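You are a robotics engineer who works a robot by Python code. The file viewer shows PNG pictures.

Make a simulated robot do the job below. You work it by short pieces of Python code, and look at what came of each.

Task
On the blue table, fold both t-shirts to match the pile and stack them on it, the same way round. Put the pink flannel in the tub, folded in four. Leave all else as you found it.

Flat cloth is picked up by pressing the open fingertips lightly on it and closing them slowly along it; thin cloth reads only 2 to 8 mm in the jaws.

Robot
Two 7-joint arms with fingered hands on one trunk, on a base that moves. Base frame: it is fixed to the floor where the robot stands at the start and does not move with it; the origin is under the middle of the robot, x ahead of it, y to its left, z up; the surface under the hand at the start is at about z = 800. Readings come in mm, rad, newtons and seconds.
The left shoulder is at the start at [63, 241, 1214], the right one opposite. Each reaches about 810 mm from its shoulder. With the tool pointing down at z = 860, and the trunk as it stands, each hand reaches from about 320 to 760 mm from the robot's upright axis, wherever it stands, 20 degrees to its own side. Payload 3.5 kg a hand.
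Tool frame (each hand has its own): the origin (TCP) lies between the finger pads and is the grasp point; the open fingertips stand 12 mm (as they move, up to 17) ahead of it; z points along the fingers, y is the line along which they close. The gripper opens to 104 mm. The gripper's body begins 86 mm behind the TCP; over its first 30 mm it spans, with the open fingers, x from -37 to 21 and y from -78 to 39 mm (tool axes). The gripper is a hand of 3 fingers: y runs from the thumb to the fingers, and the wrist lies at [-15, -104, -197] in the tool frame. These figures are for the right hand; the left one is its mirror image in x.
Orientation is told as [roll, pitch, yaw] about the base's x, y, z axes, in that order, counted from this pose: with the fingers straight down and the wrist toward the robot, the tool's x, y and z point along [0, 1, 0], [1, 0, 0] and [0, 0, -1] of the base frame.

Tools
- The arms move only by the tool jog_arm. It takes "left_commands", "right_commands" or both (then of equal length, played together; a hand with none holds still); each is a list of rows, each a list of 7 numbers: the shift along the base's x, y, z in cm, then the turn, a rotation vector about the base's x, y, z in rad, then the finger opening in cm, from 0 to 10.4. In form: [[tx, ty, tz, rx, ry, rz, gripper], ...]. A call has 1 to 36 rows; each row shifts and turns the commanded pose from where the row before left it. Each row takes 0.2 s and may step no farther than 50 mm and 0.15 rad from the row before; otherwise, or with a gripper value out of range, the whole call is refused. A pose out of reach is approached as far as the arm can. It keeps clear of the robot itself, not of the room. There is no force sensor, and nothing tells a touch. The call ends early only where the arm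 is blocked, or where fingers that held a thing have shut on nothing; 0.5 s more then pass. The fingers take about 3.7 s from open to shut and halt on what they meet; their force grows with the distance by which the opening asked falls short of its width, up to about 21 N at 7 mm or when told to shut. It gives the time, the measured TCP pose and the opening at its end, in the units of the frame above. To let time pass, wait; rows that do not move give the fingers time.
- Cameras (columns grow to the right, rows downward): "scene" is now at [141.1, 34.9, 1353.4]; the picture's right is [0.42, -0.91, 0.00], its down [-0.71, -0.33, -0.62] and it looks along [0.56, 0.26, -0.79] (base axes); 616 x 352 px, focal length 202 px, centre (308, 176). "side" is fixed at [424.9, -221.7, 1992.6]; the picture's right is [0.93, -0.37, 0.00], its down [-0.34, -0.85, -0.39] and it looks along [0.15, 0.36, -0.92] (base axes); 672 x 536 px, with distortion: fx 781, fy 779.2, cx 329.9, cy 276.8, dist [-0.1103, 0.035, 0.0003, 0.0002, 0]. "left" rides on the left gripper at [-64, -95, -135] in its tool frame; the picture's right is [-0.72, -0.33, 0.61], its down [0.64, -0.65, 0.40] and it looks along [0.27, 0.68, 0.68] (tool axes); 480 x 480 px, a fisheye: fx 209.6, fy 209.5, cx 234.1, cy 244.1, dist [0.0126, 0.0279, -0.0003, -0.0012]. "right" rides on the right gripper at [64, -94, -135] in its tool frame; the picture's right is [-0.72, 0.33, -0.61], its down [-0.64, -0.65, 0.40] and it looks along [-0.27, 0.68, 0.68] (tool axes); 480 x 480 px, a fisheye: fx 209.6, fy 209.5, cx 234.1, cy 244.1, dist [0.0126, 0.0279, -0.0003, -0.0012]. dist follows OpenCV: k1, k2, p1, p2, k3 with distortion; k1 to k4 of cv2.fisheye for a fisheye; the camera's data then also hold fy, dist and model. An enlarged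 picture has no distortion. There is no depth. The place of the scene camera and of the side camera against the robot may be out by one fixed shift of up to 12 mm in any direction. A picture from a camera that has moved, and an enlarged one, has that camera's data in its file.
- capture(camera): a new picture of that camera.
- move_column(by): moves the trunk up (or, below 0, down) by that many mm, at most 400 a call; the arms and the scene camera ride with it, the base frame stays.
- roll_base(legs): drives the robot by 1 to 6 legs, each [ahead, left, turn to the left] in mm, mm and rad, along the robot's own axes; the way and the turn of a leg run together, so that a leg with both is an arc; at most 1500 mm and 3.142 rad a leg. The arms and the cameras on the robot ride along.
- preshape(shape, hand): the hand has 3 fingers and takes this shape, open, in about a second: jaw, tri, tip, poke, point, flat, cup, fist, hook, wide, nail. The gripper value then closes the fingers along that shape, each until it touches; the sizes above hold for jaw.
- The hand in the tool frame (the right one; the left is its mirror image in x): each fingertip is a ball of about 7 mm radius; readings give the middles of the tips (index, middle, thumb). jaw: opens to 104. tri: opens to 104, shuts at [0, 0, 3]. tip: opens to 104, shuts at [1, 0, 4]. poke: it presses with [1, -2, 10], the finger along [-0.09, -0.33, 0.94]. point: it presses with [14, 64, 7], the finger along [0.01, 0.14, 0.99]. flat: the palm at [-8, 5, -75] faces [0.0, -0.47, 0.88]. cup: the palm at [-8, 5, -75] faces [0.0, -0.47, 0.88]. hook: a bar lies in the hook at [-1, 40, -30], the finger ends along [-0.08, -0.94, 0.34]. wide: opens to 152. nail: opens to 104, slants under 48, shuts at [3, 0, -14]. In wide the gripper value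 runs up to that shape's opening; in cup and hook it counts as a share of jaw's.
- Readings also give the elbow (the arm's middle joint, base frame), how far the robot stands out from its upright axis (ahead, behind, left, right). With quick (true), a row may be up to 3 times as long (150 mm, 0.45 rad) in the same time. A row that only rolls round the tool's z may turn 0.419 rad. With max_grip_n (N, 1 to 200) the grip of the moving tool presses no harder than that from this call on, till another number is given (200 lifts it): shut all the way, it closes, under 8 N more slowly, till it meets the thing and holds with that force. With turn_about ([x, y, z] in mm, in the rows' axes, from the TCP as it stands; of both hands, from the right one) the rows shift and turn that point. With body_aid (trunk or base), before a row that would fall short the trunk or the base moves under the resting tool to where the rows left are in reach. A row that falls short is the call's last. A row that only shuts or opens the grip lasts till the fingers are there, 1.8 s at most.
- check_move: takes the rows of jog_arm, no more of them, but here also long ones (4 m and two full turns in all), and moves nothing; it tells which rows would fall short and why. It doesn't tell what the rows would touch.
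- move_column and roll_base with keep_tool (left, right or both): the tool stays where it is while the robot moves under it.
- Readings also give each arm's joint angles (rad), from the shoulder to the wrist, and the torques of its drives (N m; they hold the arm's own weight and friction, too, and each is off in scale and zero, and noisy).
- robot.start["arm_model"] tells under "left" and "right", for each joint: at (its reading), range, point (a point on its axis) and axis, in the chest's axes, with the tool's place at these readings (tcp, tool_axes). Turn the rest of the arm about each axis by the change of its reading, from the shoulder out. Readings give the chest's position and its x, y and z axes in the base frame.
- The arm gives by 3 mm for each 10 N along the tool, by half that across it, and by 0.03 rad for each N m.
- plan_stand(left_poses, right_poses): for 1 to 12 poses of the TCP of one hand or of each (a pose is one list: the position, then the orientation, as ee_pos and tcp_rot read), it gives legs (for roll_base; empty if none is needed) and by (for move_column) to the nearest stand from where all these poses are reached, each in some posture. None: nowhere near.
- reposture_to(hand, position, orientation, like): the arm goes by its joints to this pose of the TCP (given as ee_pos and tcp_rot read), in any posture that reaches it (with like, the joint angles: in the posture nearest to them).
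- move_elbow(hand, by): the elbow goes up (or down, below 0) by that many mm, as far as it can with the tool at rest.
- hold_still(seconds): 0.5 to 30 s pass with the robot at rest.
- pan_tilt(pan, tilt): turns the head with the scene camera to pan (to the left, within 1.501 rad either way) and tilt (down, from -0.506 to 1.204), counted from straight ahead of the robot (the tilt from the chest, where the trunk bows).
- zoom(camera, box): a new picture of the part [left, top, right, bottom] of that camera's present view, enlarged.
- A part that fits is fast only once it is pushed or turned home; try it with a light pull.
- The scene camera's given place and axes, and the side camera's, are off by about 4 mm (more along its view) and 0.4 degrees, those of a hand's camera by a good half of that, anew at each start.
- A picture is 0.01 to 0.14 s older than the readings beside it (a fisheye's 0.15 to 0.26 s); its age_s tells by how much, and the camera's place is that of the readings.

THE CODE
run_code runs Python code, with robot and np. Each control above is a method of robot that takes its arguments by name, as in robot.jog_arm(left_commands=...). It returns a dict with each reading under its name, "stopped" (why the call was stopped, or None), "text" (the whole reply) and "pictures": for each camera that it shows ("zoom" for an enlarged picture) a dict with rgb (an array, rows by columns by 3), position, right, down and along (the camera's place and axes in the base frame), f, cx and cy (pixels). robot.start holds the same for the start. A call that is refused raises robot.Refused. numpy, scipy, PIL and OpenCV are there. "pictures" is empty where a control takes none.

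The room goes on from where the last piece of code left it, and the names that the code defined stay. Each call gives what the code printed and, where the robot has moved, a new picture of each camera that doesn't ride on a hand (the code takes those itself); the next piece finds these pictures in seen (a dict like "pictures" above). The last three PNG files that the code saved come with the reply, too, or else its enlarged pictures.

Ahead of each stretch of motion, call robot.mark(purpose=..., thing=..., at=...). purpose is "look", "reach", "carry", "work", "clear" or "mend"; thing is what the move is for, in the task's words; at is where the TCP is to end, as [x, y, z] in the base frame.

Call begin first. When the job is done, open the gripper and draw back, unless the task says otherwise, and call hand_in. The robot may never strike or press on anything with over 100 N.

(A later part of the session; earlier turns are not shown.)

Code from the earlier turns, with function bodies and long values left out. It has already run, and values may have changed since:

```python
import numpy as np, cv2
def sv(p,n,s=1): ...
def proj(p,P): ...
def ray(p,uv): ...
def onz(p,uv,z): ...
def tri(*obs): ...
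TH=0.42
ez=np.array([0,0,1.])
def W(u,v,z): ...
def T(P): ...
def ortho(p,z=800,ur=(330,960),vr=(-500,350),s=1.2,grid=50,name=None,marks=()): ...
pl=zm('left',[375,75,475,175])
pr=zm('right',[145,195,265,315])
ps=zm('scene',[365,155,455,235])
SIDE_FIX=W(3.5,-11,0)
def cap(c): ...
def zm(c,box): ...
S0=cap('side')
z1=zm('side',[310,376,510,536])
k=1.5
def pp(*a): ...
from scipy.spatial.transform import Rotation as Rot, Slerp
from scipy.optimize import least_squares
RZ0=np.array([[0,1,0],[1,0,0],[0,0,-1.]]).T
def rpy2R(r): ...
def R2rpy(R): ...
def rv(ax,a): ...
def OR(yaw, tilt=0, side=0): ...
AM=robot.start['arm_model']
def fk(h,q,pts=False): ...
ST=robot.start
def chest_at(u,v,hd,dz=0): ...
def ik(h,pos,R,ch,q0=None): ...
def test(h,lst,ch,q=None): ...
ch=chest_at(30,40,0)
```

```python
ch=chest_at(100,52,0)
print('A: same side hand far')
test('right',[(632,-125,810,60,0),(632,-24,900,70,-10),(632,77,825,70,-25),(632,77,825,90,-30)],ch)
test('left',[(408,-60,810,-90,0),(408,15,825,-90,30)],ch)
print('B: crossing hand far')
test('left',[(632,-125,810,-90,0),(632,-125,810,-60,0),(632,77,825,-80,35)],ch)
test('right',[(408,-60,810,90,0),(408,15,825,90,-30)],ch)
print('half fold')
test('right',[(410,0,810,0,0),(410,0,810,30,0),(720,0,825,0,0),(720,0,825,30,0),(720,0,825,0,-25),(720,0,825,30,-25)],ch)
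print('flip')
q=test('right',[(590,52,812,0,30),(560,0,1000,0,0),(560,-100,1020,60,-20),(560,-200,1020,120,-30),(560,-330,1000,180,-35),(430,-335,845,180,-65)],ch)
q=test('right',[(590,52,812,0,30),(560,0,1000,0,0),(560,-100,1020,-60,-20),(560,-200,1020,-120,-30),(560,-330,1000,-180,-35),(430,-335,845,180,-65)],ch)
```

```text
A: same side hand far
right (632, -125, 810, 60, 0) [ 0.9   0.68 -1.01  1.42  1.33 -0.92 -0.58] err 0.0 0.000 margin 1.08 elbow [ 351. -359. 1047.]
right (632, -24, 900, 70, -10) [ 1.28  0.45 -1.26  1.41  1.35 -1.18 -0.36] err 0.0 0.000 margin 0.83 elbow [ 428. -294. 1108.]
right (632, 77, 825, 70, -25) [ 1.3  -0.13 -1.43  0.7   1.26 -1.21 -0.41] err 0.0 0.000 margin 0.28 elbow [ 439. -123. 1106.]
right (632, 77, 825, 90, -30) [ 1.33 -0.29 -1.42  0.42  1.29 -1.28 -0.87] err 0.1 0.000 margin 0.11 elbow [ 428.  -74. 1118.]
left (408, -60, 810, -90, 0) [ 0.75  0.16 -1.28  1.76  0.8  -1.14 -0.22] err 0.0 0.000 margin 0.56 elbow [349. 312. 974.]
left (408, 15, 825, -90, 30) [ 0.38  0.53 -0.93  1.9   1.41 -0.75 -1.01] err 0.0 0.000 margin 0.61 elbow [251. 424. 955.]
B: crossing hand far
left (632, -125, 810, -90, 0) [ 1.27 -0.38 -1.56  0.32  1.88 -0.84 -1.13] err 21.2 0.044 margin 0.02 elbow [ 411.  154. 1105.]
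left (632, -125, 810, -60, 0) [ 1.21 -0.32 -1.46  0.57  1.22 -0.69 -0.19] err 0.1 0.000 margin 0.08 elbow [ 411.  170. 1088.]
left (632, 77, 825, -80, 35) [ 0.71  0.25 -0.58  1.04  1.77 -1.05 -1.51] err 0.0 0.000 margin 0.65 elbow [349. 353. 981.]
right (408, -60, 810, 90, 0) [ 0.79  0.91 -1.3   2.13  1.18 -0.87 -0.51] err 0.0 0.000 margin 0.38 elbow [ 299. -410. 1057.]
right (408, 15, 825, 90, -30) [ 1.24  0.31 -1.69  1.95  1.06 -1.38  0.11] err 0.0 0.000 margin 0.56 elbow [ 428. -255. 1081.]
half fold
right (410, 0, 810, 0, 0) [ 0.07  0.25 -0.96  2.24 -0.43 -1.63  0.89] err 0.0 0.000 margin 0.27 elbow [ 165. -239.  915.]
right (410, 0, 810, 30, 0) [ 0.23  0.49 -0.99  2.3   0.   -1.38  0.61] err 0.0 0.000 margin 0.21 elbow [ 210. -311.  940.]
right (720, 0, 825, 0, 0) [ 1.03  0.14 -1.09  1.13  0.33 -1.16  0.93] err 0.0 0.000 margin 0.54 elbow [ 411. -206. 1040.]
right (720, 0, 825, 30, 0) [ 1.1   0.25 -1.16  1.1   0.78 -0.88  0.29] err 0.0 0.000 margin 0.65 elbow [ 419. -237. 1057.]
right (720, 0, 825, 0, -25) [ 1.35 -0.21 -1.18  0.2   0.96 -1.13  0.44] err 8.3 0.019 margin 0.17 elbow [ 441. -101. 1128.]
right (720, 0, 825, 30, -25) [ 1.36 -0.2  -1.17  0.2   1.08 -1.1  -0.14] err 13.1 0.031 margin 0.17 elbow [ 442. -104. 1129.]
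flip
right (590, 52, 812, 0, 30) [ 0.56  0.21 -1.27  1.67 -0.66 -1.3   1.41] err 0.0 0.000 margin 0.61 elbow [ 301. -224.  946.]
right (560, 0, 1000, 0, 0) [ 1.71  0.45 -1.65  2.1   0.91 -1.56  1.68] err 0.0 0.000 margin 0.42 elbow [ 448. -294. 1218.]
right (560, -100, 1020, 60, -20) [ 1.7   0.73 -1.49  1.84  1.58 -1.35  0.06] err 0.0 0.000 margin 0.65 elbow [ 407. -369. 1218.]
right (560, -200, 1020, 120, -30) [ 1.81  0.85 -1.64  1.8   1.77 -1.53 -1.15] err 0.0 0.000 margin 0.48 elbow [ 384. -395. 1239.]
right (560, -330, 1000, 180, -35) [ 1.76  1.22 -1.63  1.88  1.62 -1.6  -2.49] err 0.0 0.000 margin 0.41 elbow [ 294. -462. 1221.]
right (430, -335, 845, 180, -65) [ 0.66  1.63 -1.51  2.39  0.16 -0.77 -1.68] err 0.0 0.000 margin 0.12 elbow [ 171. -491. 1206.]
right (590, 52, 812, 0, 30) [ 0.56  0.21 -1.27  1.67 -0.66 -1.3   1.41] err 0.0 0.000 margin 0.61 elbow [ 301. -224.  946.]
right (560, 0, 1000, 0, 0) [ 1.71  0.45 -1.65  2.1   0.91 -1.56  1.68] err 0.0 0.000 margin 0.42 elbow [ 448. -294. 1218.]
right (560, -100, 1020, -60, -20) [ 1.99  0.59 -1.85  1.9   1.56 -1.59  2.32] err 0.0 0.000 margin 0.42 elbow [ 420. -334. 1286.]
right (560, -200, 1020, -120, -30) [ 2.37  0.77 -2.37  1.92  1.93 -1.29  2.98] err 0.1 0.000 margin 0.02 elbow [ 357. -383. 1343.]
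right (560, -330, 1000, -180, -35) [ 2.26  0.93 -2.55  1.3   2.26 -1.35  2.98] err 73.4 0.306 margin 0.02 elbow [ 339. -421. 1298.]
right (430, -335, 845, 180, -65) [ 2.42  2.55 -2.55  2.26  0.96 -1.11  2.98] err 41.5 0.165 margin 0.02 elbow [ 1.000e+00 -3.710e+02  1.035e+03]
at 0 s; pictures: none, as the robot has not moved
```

```python
from scipy.interpolate import PchipInterpolator, CubicSpline
CMD={}
LOG=[]
def sync(r,hands=('left','right')):
    for h in hands:
        g=CMD[h][2] if h in CMD else 104.
        CMD[h]=[np.array(r[h+'_ee_pos'],float),rpy2R(r[h+'_tcp_rot']),g]
def tips(r,h):
    R=rpy2R(r[h+'_tcp_rot']); return np.array([T(np.array(r[h+'_ee_pos'])+R@np.array(t)) for t in r[h+'_fingertips']]).round(1)
def show(r):
    global ST
    ST=r
    print('t',r['time_s'],'stopped:',r['stopped'])
    for h in ('left','right'):
        R=rpy2R(r[h+'_tcp_rot'])
        print(' ',h,'uvz',T(r[h+'_ee_pos']).round(1),'cmd',T(CMD[h][0]).round(1),'dR %.3f'%np.linalg.norm(Rot.from_matrix(R@CMD[h][1].T).as_rotvec()),'grip',r[h+'_grip_width'],'q',np.round(r[h+'_joint angles'],2))
        print('      tips',tips(r,h).tolist(),'tq',r[h+'_joint torques'])
def build(paths,step=30.,rstep=0.13,n=None,ease=True):
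    # paths: hand -> list of ((u,v,z),R or None,grip mm or None), all hands with the same number of waypoints
    K=len(next(iter(paths.values()))); D={}
    seg=np.full(K,1e-3)
    for h,wp in paths.items():
        P=[CMD[h][0]];Rs=[CMD[h][1]];G=[CMD[h][2]]
        for p,R,g in wp:
            P.append(P[-1] if p is None else W(*p));Rs.append(Rs[-1] if R is None else R);G.append(G[-1] if g is None else g)
        P=np.array(P);D[h]=(P,Rot.from_matrix(np.array(Rs)),np.array(G,float))
        for i in range(K):
            seg[i]=max(seg[i],np.linalg.norm(P[i+1]-P[i])/step,np.linalg.norm(Rot.from_matrix(Rs[i+1]@Rs[i].T).as_rotvec())/rstep)
    s=np.r_[0,np.cumsum(seg)]
    N=n or max(1,int(np.ceil(s[-1]+(1.5 if ease else 0))))
    while True:
        w=np.ones(N)
        if ease and N>=4: w[0]=w[-1]=0.4; w[1]=w[-2]=0.85
        t=np.minimum(np.cumsum(w)/w.sum()*s[-1],s[-1])
        out={};ok=True;end={}
        for h,(P,Rs,G) in D.items():
            pos=PchipInterpolator(s,P)(t) if K>1 else P[0]+(P[1]-P[0])*(t/s[-1])[:,None]
            Rr=Slerp(s,Rs)(t); g=np.interp(t,s,G)
            rows=[];p0=P[0];R0=Rs[0]
            for i in range(N):
                d=pos[i]-p0;w_=(Rr[i]*R0.inv()).as_rotvec()
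                if np.linalg.norm(d)>49 or np.linalg.norm(w_)>0.149: ok=False
                rows.append([*(d/10),*w_,g[i]/10]);p0=pos[i];R0=Rr[i]
            out[h]=[[float(x) for x in r_] for r_ in rows];end[h]=[P[-1].copy(),Rs[-1].as_matrix(),G[-1]]
        if ok: return out,end
        N+=1
def chk(left=None,right=None,**kw):
    paths={h:p for h,p in (('left',left),('right',right)) if p}
    out,end=build(paths,**kw)
    n=len(next(iter(out.values())))
    print(n,'rows:',robot.check_move(**{h+'_commands':v[:36] for h,v in out.items()})['text'])
def go(left=None,right=None,jog={},quiet=False,**kw):
    paths={h:p for h,p in (('left',left),('right',right)) if p}
    out,end=build(paths,**kw)
    n=len(next(iter(out.values())))
    for a in range(0,n,36):
        r=robot.jog_arm(**{h+'_commands':v[a:a+36] for h,v in out.items()},**jog)
        if r['stopped']: break
    for h in end: CMD[h]=end[h]
    if r['stopped'] or 'short' in r['text']:
        print(r['text'][:900]); 
        if r['stopped']: sync(r,tuple(end))
    LOG.append(r)
    if not quiet: show(r)
    return r
def drive(u,v,hd=0,**kw):
    x,y,h=ST['robot x, y, heading']; d=W(u,v,0)[:2]-[x,y]; th=TH+np.radians(hd)-h
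    d=np.array([[np.cos(h),np.sin(h)],[-np.sin(h),np.cos(h)]])@d
    if abs(th)>1e-3:
        V=np.array([[np.sin(th),-(1-np.cos(th))],[1-np.cos(th),np.sin(th)]])/th; d=np.linalg.solve(V,d)
    r=robot.roll_base(legs=[[float(d[0]),float(d[1]),float(th)]],**kw)
    sync(r);show(r); x,y,h=r['robot x, y, heading']; print('base',T([x,y,0]).round(1),np.degrees(h-TH).round(1))
    return r
sync(robot.start)
robot.mark(purpose='reach',thing='yellow t-shirt',at=W(632,-120,850).tolist())
r=drive(100,52)
print(r['text'])
r=robot.pan_tilt(pan=0.0,tilt=1.0)
chk(left=[((410,-65,850),OR(-90),30)],right=[((632,-122,850),OR(62),36)],step=40)
```

```text
t 1.9 stopped: None
  left uvz [572.5 395.5 989.9] cmd [572.5 395.5 989.9] dR 0.000 grip 103.6 q [ 0.47  0.78 -0.03  2.14  0.74 -1.68  0.41]
      tips [[630.9, 389.8, 986.8], [631.3, 406.0, 985.8], [513.1, 396.0, 988.6]] tq [9.19, 6.58, 3.9, 2.03, -0.14, 0.43, 0.02]
  right uvz [562.  -43.7 979.3] cmd [562.  -43.7 979.3] dR 0.000 grip 103.6 q [ 1.32  0.58 -1.31  2.16  0.69 -1.71  1.4 ]
      tips [[620.3, -37.9, 976.0], [620.3, -53.8, 976.0], [503.0, -43.6, 977.2]] tq [11.44, 1.09, 5.33, 1.29, -0.5, 0.18, -0.04]
base [97.1 52.2  0. ] -0.1
time_s: 1.9
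left_ee_pos: [361.5, 594.6, 989.9]
left_tcp_rot: [0.002, 0.0, 0.419]
left_grip_width: 103.6
left_shape: jaw
left_fingertips: [[-5.7, 58.4, 3.1], [10.5, 58.8, 4.1], [0.4, -59.4, 1.3]]
left_joint angles: [0.466, 0.785, -0.026, 2.143, 0.735, -1.676, 0.412]
left_joint torques: [9.19, 6.58, 3.9, 2.03, -0.14, 0.43, 0.02]
left_elbow: [34.0, 568.0, 1022.0]
right_ee_pos: [531.0, 189.3, 979.3]
right_tcp_rot: [0.002, 0.0, 0.419]
right_grip_width: 103.6
right_shape: jaw
right_fingertips: [[5.8, 58.3, 3.3], [-10.1, 58.3, 3.3], [0.0, -59.0, 2.1]]
right_joint angles: [1.321, 0.578, -1.307, 2.159, 0.691, -1.707, 1.4]
right_joint torques: [11.44, 1.09, 5.33, 1.29, -0.5, 0.18, -0.04]
right_elbow: [513.0, -133.0, 1124.0]
trunk travel left (down, up): [-310.0, 444.0]
robot x, y, heading: [67.4, 87.3, 0.418]
stands out: [550.0, 240.0, 530.0, 450.0]
chest position: [108.9, 105.5, 1216.1]
chest axes: [[0.907, 0.4038, -0.1195], [-0.4067, 0.9136, -0.0003], [0.1091, 0.0489, 0.9928]]
head pan, tilt: [0.433, 0.906]
15 rows: every row is in reach
left fingertips at the last pose, as now bent (base frame): [[419.0, 52.0, 847.0], [435.0, 58.0, 846.0], [377.0, 161.0, 848.0]]
right fingertips at the last pose, as now bent (base frame): [[625.0, 204.0, 847.0], [642.0, 204.0, 846.0], [623.0, 87.0, 848.0]]
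at 3 s; pictures: scene, side
```

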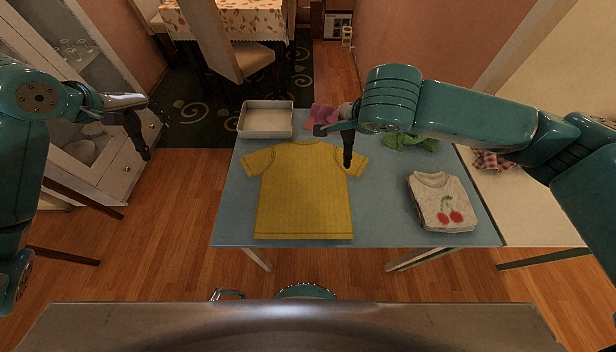

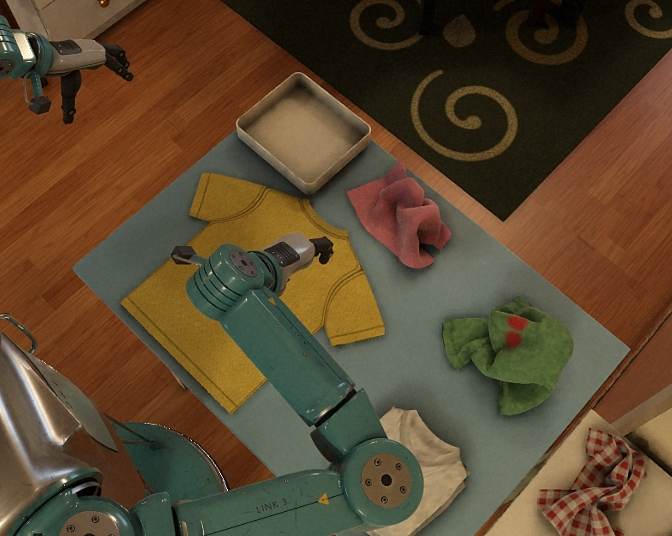

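```python
robot.mark(purpose='reach',thing='yellow t-shirt, right sleeve and hem corner',at=W(638,-132,835).tolist())
r=go(left=[((430,-20,885),OR(-80),38),((408,-65,835),OR(-90),30)],right=[((630,-122,875),OR(70),44),((638,-132,835),OR(80),36)],step=36)
print(r['left_fingertips'],r['right_fingertips'])
L=cap('left');R=cap('right')
sv(L,'a.png',2);sv(R,'b.png',2)
a=ortho(L,ur=(350,600),vr=(-200,50),s=2.4);b=ortho(R,ur=(520,770),vr=(-230,20),s=2.4)
sv(np.hstack([a,b]),'c.png')
```

```text
t 7.1 stopped: None
  left uvz [408.4 -65.2 835. ] cmd [408. -65. 835.] dR 0.005 grip 28.8 q [ 0.64  0.08 -1.11  1.8   0.74 -1.31 -0.32]
      tips [[402.1, -87.1, 831.1], [419.5, -88.3, 831.2], [408.6, -42.5, 831.8]] tq [8.38, -3.94, 3.19, 4.28, 0.39, 0.54, 0.01]
  right uvz [ 638.1 -131.4  835.2] cmd [ 638. -132.  835.] dR 0.008 grip 34.5 q [ 1.16  0.66 -1.27  1.22  1.77 -1.02 -1.08]
      tips [[636.7, -106.0, 830.3], [653.0, -108.7, 830.5], [633.9, -156.4, 832.7]] tq [13.44, 2.52, 4.87, 1.96, 0.41, 0.34, 0.02]
[[-6.2, 21.9, 4.0], [11.2, 23.0, 3.9], [0.1, -22.7, 3.1]] [[5.8, 24.7, 5.1], [-10.7, 24.9, 4.8], [-0.3, -25.4, 2.3]]
at 7 s; pictures: scene, side, a.png, b.png, c.png
```

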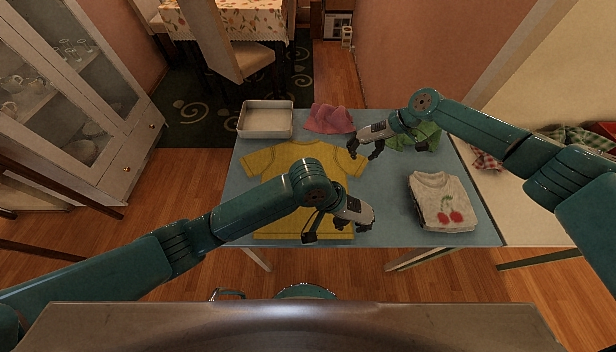

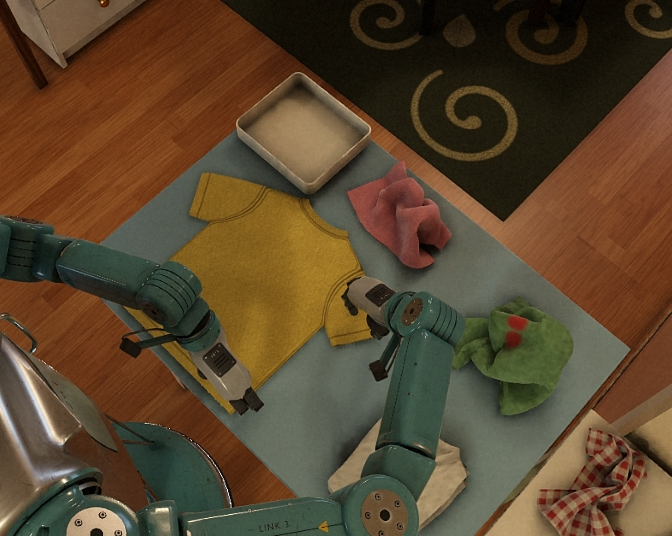

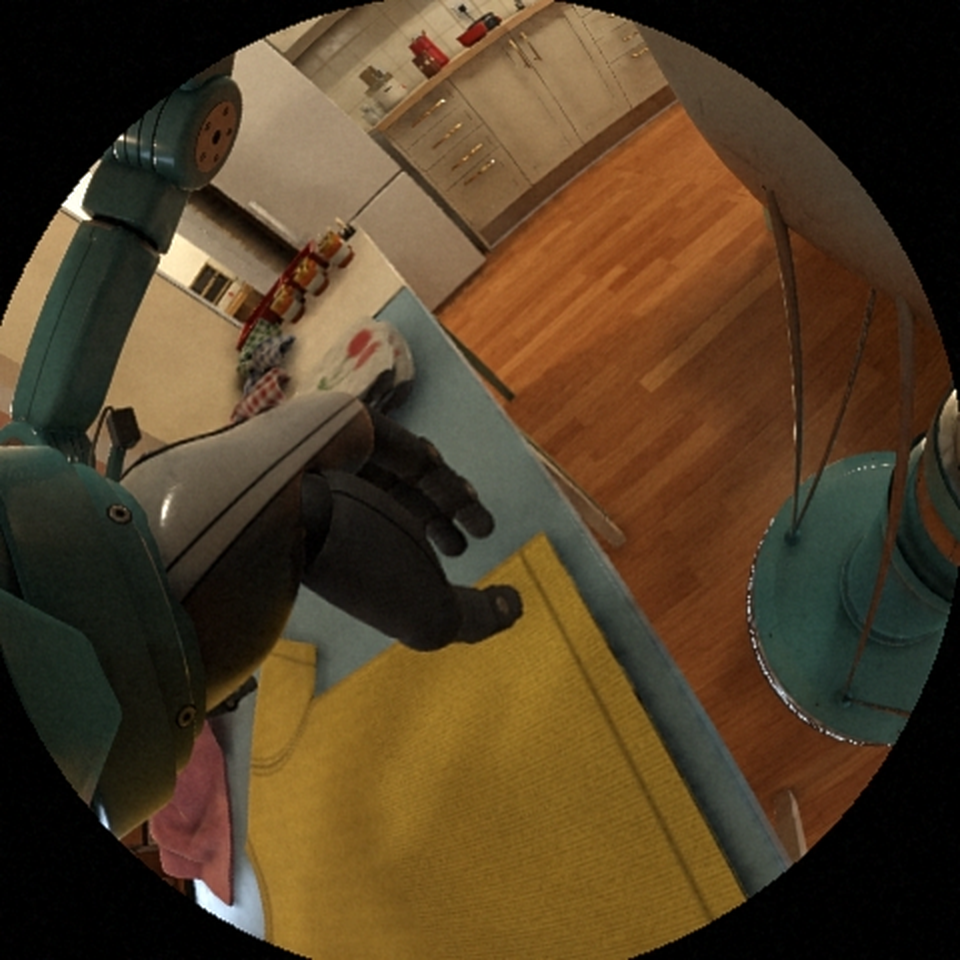

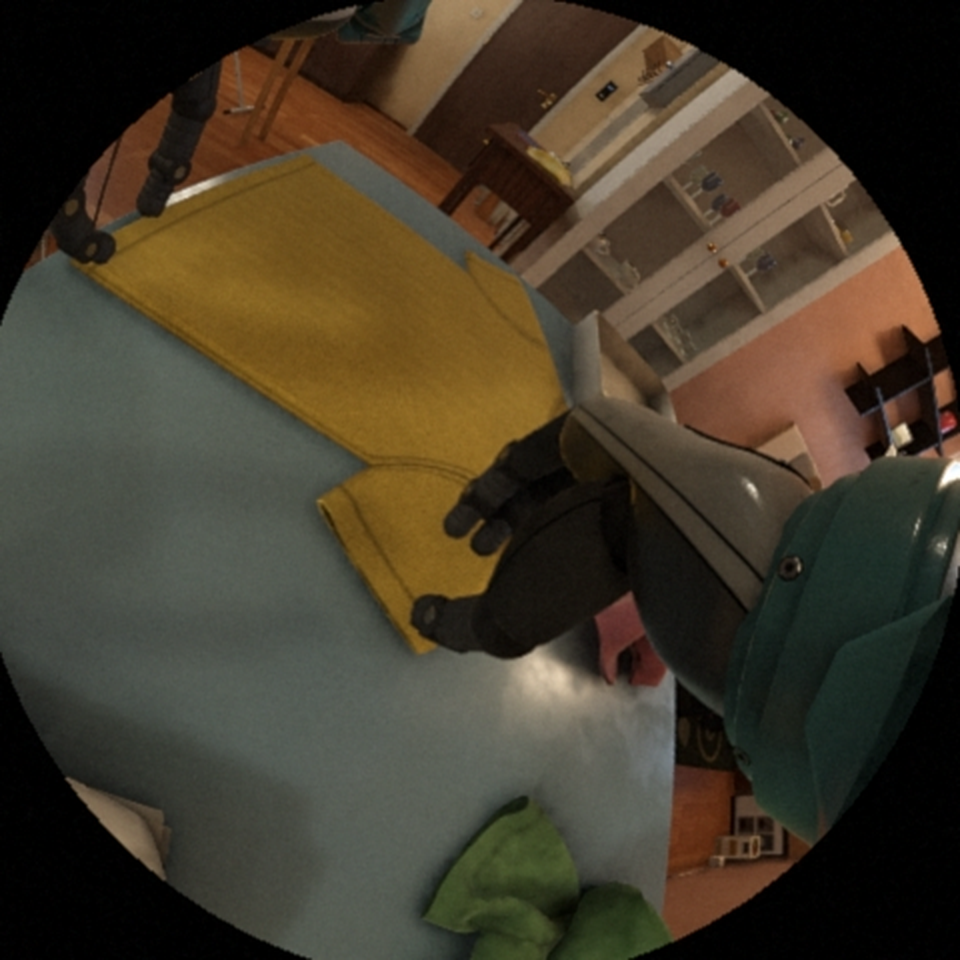

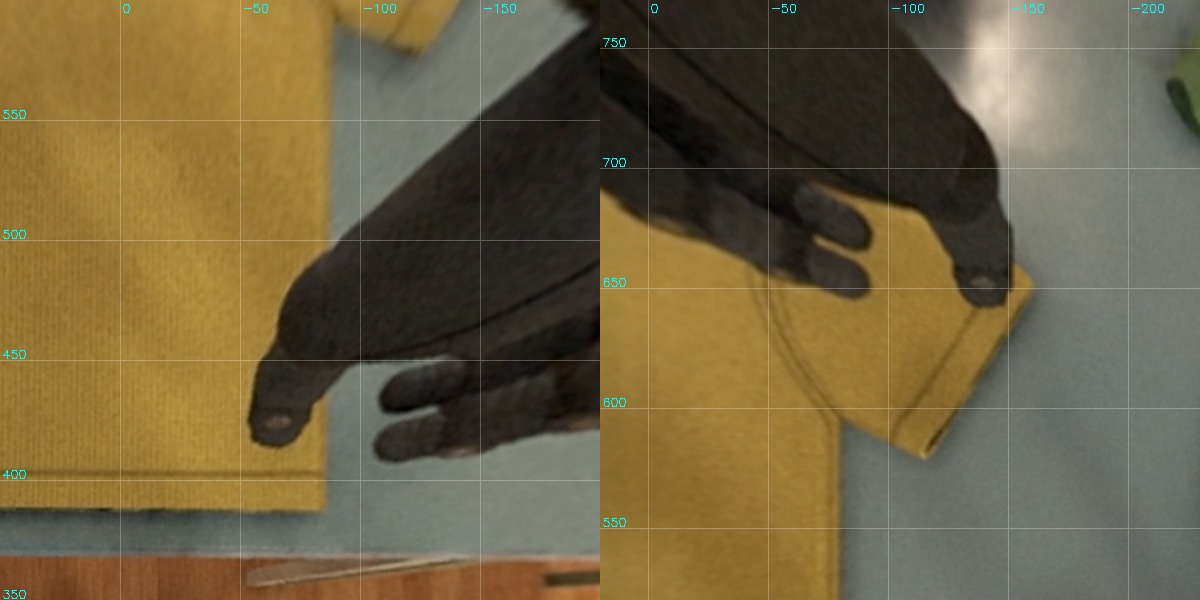

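```python
def force(r,r0,h):
    # rough contact force at TCP from torque change
    q=np.array(r[h+'_joint angles']);A=np.array(r['chest axes']).T
    J=np.array([(fk(h,q+1e-4*np.eye(7)[i])[0]-fk(h,q)[0])/1e-4/1000 for i in range(7)])
    dt=np.array(r[h+'_joint torques'])-np.array(r0[h+'_joint torques'])
    w=np.array([.3,.3,.6,.6,2,2,2])
    F=np.linalg.lstsq(J*w[:,None],-dt*w,rcond=None)[0]
    return T(A@F).round(1)
r0=ST
r=go(left=[((406,-65,811.5),OR(-90,1),30)],right=[((637,-132,811.5),OR(80,3),36)],step=8)
print(force(r,r0,'left'),force(r,r0,'right'))
def hz(h,half=55,off=(0,0)):
    p=cap(h); c=proj(p,np.array(ST[h+'_ee_pos']))+off
    return zm(h,[int(c[0]-half),int(c[1]-half),int(c[0]+half),int(c[1]+half)])
def bright(a,g=0.7): return (255*(a/255.)**g).astype(np.uint8)
def hands(n='a.png',half=55,s=1.3): sv(bright(np.hstack([hz('left',half)['rgb'],hz('right',half)['rgb']])),n,s)
hands()
```

```text
t 8.5 stopped: None
  left uvz [406.3 -65.2 813.5] cmd [406.  -65.  811.5] dR 0.004 grip 29.0 q [ 0.61  0.1  -1.12  1.76  0.72 -1.24 -0.36]
      tips [[400.1, -87.1, 809.9], [417.5, -88.2, 810.1], [406.5, -42.5, 809.9]] tq [7.63, -3.57, 1.74, 3.28, 0.19, 0.14, 0.08]
  right uvz [ 637.6 -131.7  813.4] cmd [ 637.  -132.   811.5] dR 0.004 grip 35.4 q [ 1.1   0.64 -1.23  1.15  1.81 -0.99 -1.18]
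      tips [[636.2, -106.2, 809.5], [652.5, -108.9, 809.8], [633.5, -156.7, 809.9]] tq [12.23, 3.15, 3.55, 1.55, 0.15, 0.16, -0.05]
[0.4 0.5 4.4] [0.4 0.2 2.9]
at 8 s; pictures: scene, side, a.png
```

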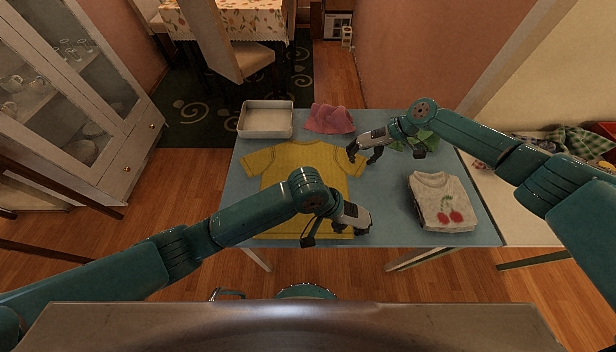

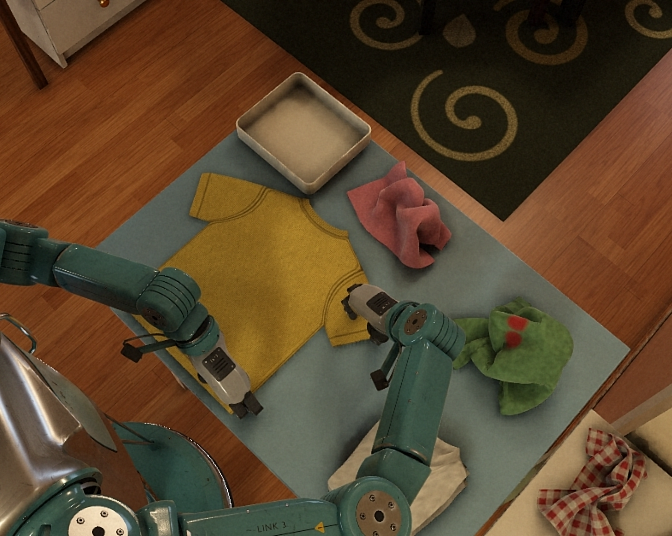

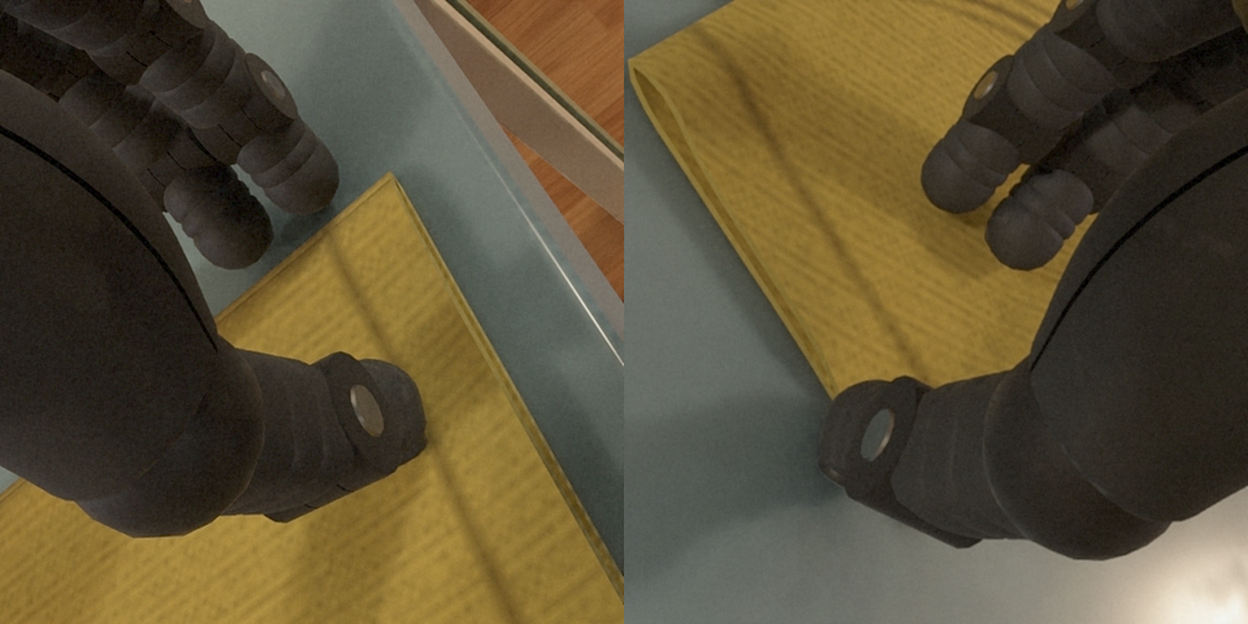

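```python
robot.mark(purpose='work',thing='yellow t-shirt, pinch right edge',at=W(640,-117,811).tolist())
r=go(left=[((406,-52,811),OR(-90,-1),0)],right=[((640,-117,811),OR(80,2),0)],n=8,ease=False)
r=robot.hold_still(seconds=0.5);show(r)
print(force(r,r0,'left'),force(r,r0,'right'))
hands()
```

```text
t 10.6 stopped: None
  left uvz [405.6 -52.6 812.5] cmd [406. -52. 811.] dR 0.004 grip 4.8 q [ 0.61  0.12 -1.12  1.78  0.73 -1.27 -0.34]
      tips [[399.8, -58.5, 809.1], [417.5, -59.2, 810.5], [406.9, -54.1, 814.9]] tq [7.83, -2.58, 2.28, 3.01, 0.15, 0.1, -0.04]
  right uvz [ 640.6 -116.3  812.2] cmd [ 640. -117.  811.] dR 0.005 grip 7.7 q [ 1.13  0.61 -1.29  1.14  1.82 -0.96 -1.16]
      tips [[636.7, -105.1, 809.9], [652.5, -111.2, 810.5], [638.1, -119.3, 812.3]] tq [12.41, 2.52, 4.02, 1.98, 0.4, 0.25, -0.01]
t 11.2 stopped: None
  left uvz [405.5 -52.6 812.6] cmd [406. -52. 811.] dR 0.004 grip 4.2 q [ 0.61  0.12 -1.12  1.79  0.73 -1.28 -0.34]
      tips [[402.1, -58.7, 809.0], [417.4, -59.2, 810.6], [406.2, -54.6, 813.4]] tq [7.6, -2.59, 2.12, 2.9, 0.03, 0.07, -0.06]
  right uvz [ 640.6 -116.3  812.2] cmd [ 640. -117.  811.] dR 0.005 grip 6.6 q [ 1.13  0.61 -1.29  1.14  1.82 -0.96 -1.16]
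      tips [[635.8, -105.5, 808.2], [652.8, -110.3, 810.3], [639.0, -118.2, 812.1]] tq [11.95, 2.63, 3.88, 1.69, 0.36, 0.03, -0.04]
[-0.4 -0.2  4.8] [ 1.1 -0.1  2. ]
at 12 s; pictures: scene, side, a.png
```

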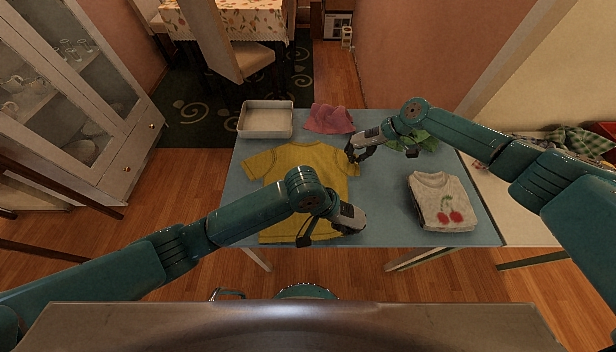

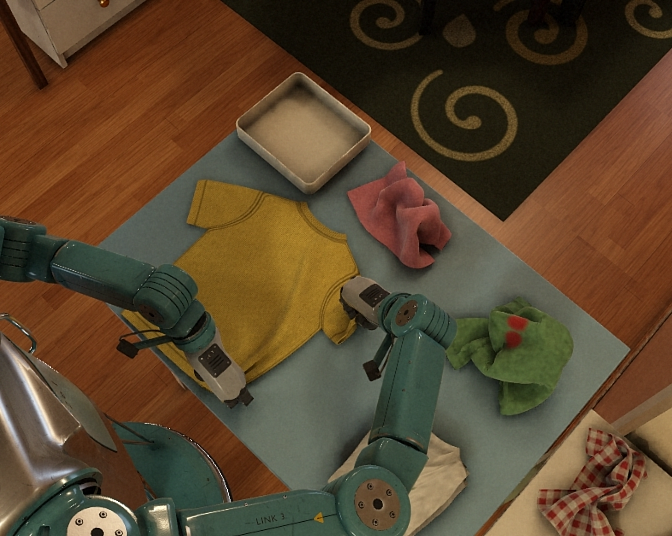

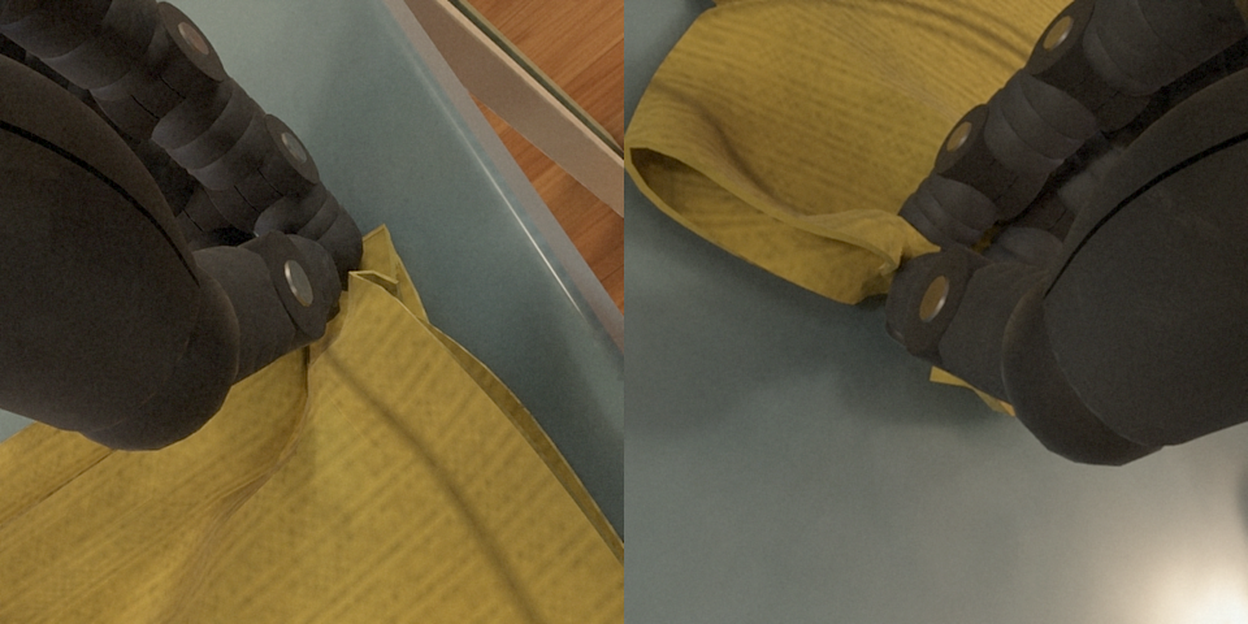

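```python
print({h:(T(CMD[h][0]).round(1),CMD[h][2]) for h in CMD})
S=cap('side');L=cap('left');R=cap('right')
ortho(S,z=804,ur=(330,800),vr=(-220,320),s=1.8,name='a.png')
sv(bright(L['rgb']),'b.png',2);sv(bright(R['rgb']),'c.png',2)
```

```text
{'left': (array([406., -52., 811.]), np.float64(0.0)), 'right': (array([ 640., -117.,  811.]), np.float64(0.0))}
at 12 s; pictures: a.png, b.png, c.png
```

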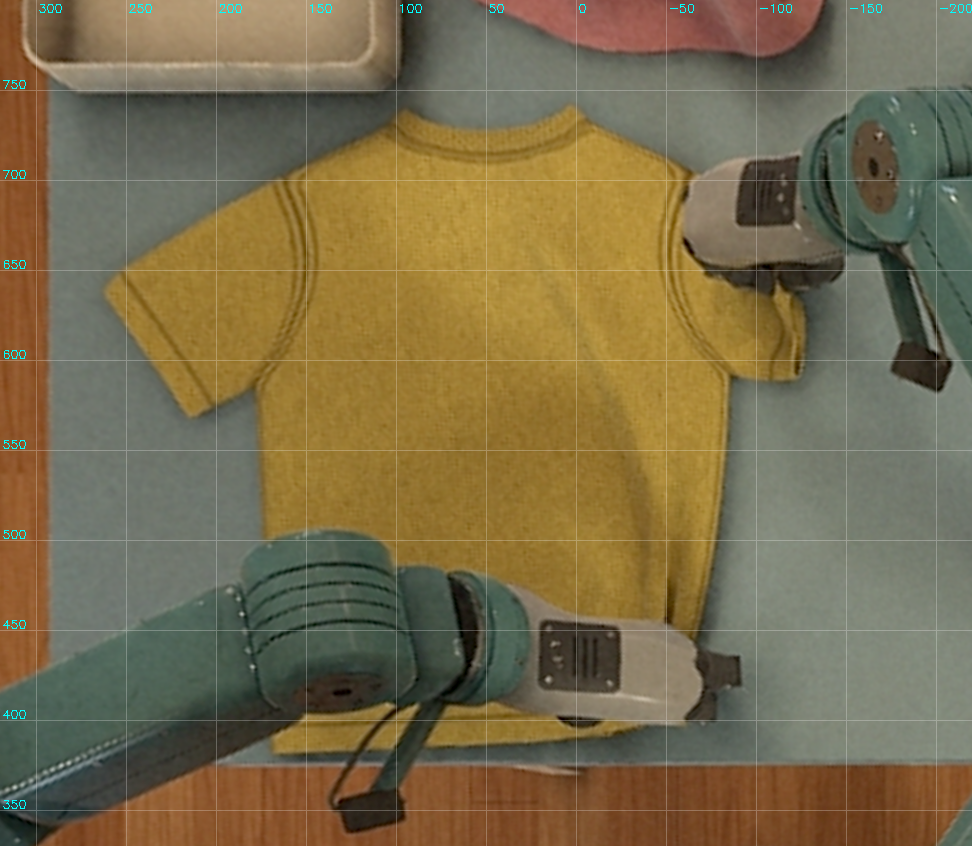

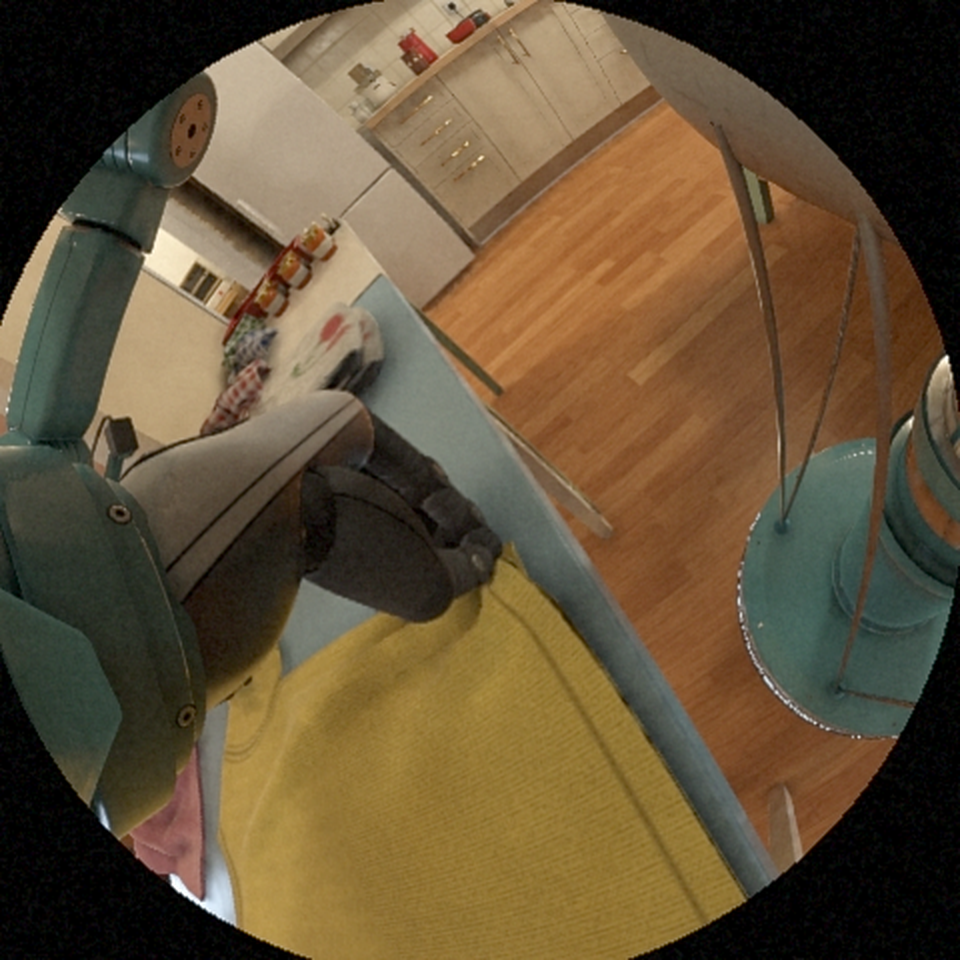

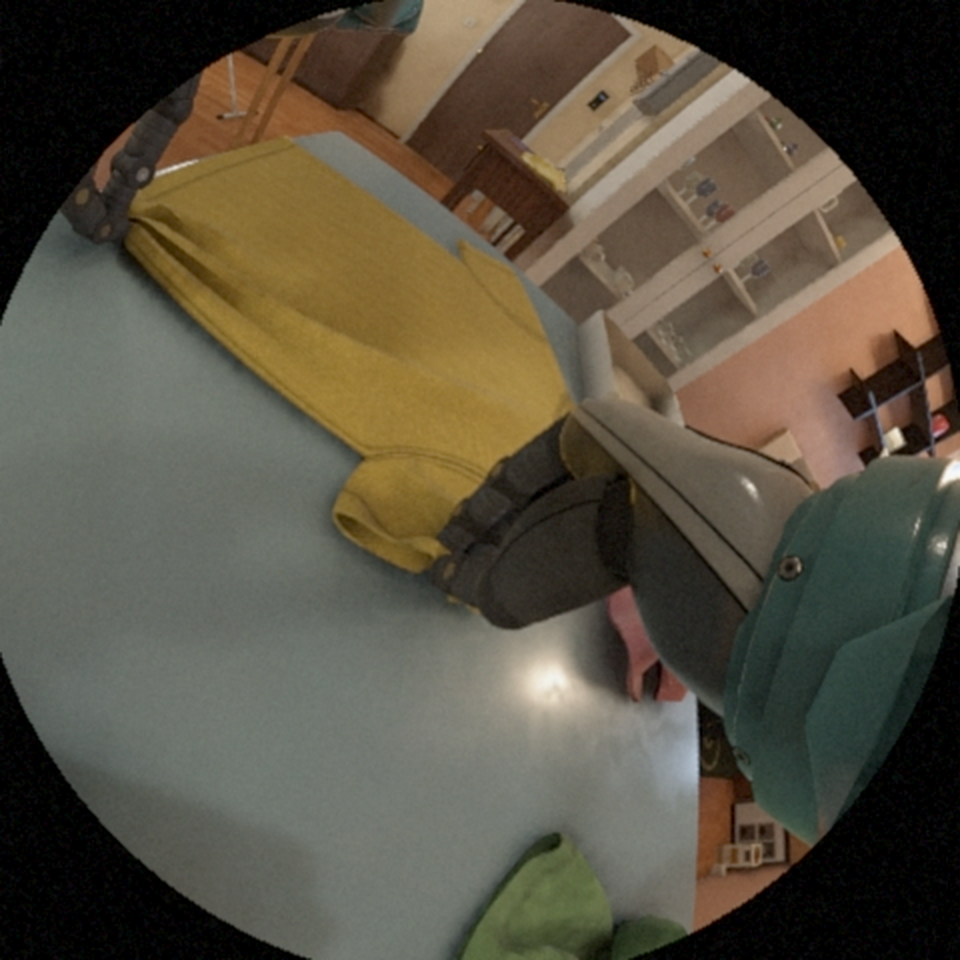

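```python
robot.mark(purpose='work',thing='yellow t-shirt, fold right side in',at=W(640,45,828).tolist())
r=go(left=[((406,-49,826),OR(-90,8),0),((406,-36,838),OR(-90,20),0),((406,-20,836),OR(-90,32),0)],
     right=[((640,-95,850),OR(82,-4),0),((640,-35,875),OR(86,-14),0),((640,25,850),OR(90,-24),0)],step=18)
S=cap('side');L=cap('left');R=cap('right')
ortho(S,z=804,ur=(330,800),vr=(-220,320),s=1.8,name='a.png')
sv(bright(L['rgb']),'b.png',2);sv(bright(R['rgb']),'c.png',2)
```

```text
t 14.5 stopped: None
  left uvz [406.  -19.8 836. ] cmd [406. -20. 836.] dR 0.004 grip 4.0 q [ 0.39  0.43 -0.93  1.88  1.34 -0.76 -0.96]
      tips [[403.4, -27.3, 837.2], [417.9, -26.4, 837.9], [407.7, -20.5, 837.7]] tq [6.51, -0.76, 2.44, 4.04, 0.66, 0.47, 0.0]
  right uvz [639.9  25.9 850.5] cmd [640.  25. 850.] dR 0.002 grip 5.5 q [ 1.39  0.05 -1.52  0.87  1.47 -1.24 -0.77]
      tips [[634.5, 34.0, 843.5], [650.0, 30.8, 845.3], [638.9, 24.4, 851.2]] tq [14.76, -0.03, 3.85, 1.28, 0.13, 0.24, -0.05]
at 15 s; pictures: scene, side, a.png, b.png, c.png
```

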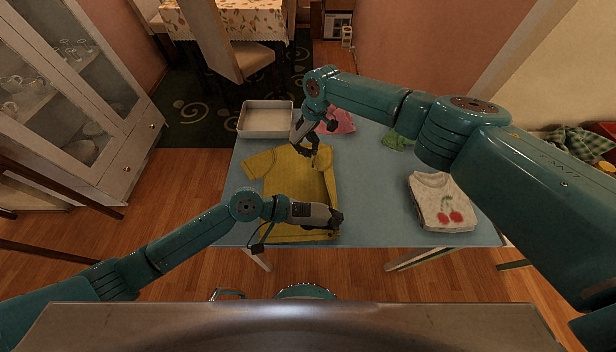

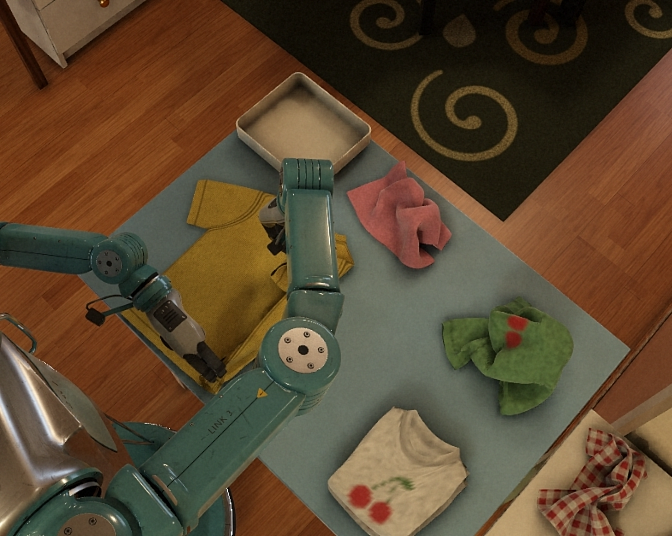

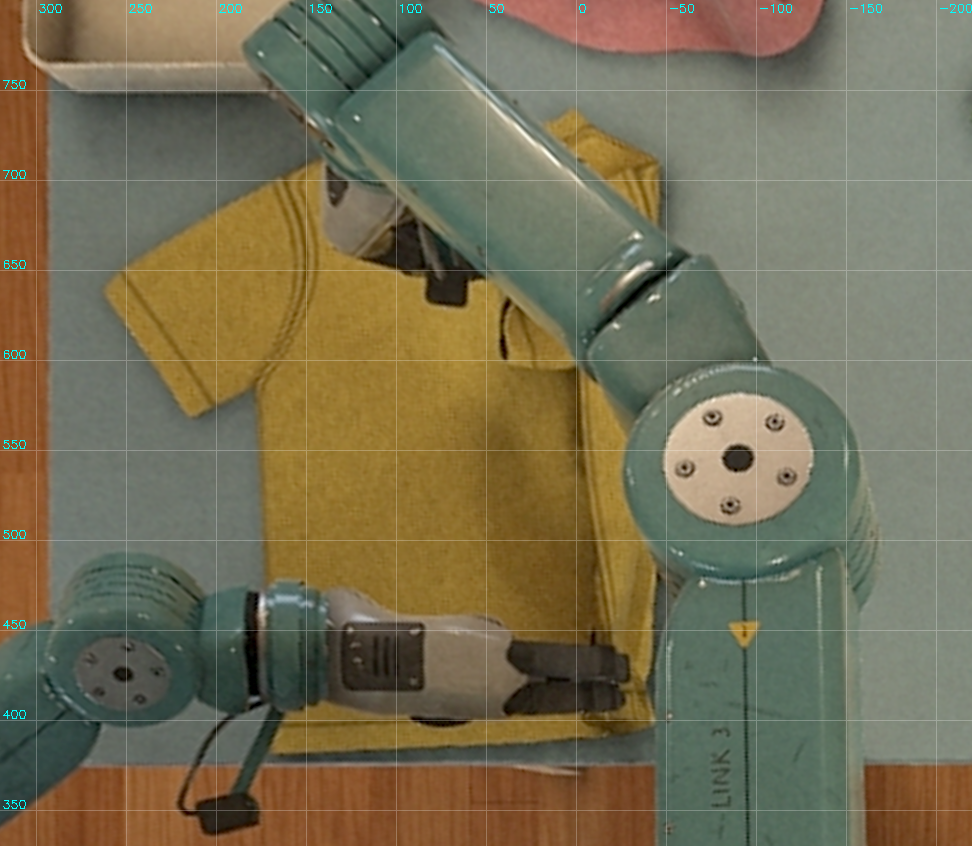

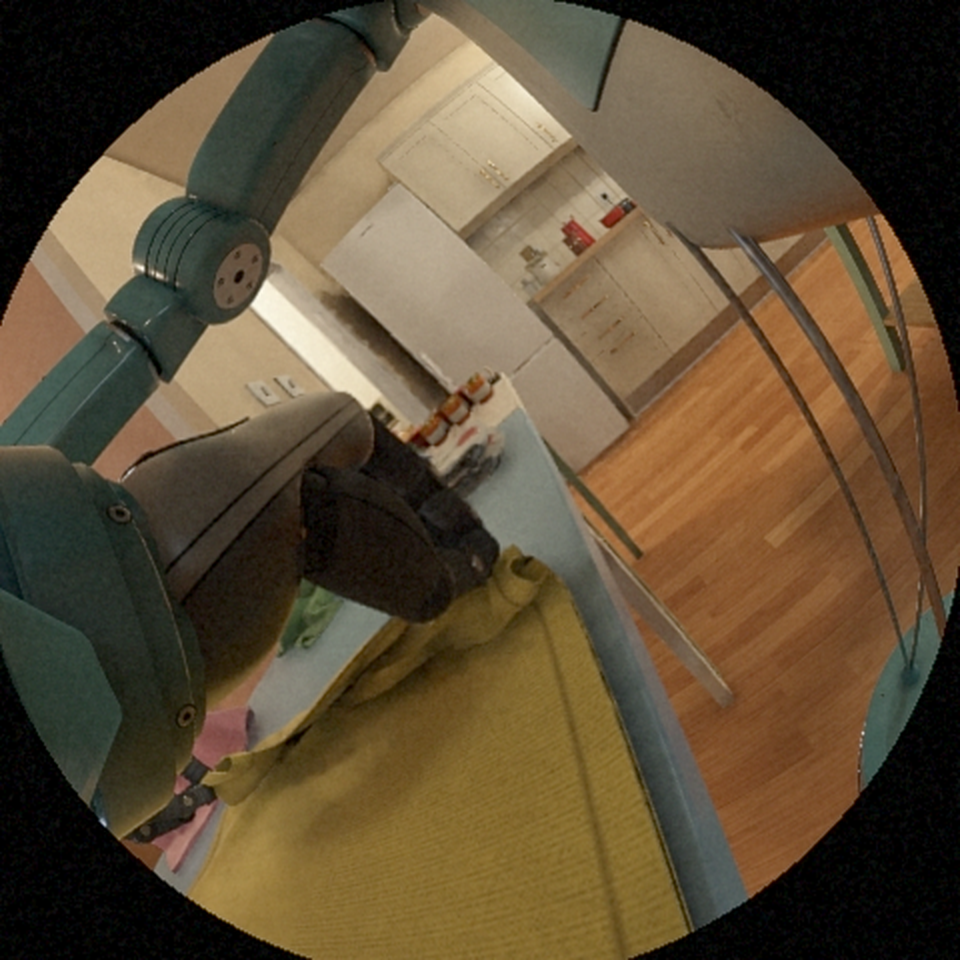

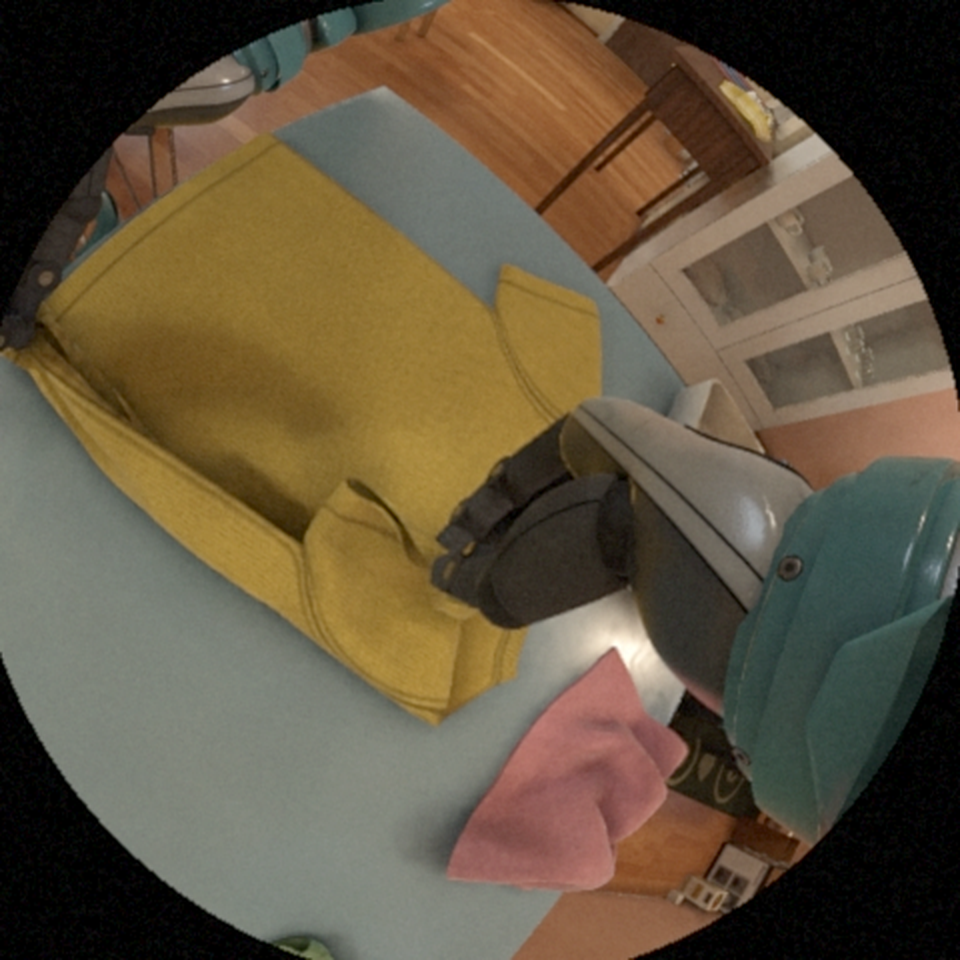

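```python
chk(left=[((406,-6,832),OR(-90,40),0),((406,4,823),OR(-90,46),0)],right=[((640,52,840),OR(90,-26),0),((640,64,826),OR(90,-27),0)],step=15)
r=go(left=[((406,-6,832),OR(-90,40),0),((406,4,823),OR(-90,46),0)],right=[((640,52,840),OR(90,-26),0),((640,64,826),OR(90,-27),0)],step=15)
def look(ur=(330,800),vr=(-220,320),z=806):
    global S,L,R
    S=cap('side');L=cap('left');R=cap('right')
    ortho(S,z=z,ur=ur,vr=vr,s=1.7,name='a.png')
    sv(np.hstack([bright(L['rgb']),bright(R['rgb'])]),'b.png',1.6)
look()
ortho(R,z=808,ur=(330,800),vr=(-220,320),s=1.7,name='c.png');
```

```text
5 rows: every row is in reach
left fingertips at the last pose, as now bent (base frame): [[369.0, 161.0, 826.0], [381.0, 168.0, 826.0], [371.0, 170.0, 824.0]]
right fingertips at the last pose, as now bent (base frame): [[551.0, 324.0, 818.0], [565.0, 328.0, 821.0], [558.0, 317.0, 827.0]]
t 15.9 stopped: None
  left uvz [406.1   4.  823.5] cmd [406.   4. 823.] dR 0.003 grip 4.0 q [ 0.22  0.43 -0.76  1.71  1.86 -0.82 -1.57]
      tips [[403.5, -2.9, 826.5], [418.0, -1.9, 827.0], [407.8, 3.8, 825.3]] tq [5.54, 0.81, 2.2, 4.47, 0.69, -0.08, 0.06]
  right uvz [639.8  64.1 826.5] cmd [640.  64. 826.] dR 0.004 grip 5.5 q [ 1.36 -0.2  -1.52  0.52  1.44 -1.23 -0.87]
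      tips [[634.4, 71.8, 819.1], [649.9, 68.6, 821.1], [638.8, 62.6, 827.3]] tq [14.7, -1.85, 2.8, 0.79, 0.16, 0.21, -0.13]
at 16 s; pictures: scene, side, a.png, b.png, c.png
```

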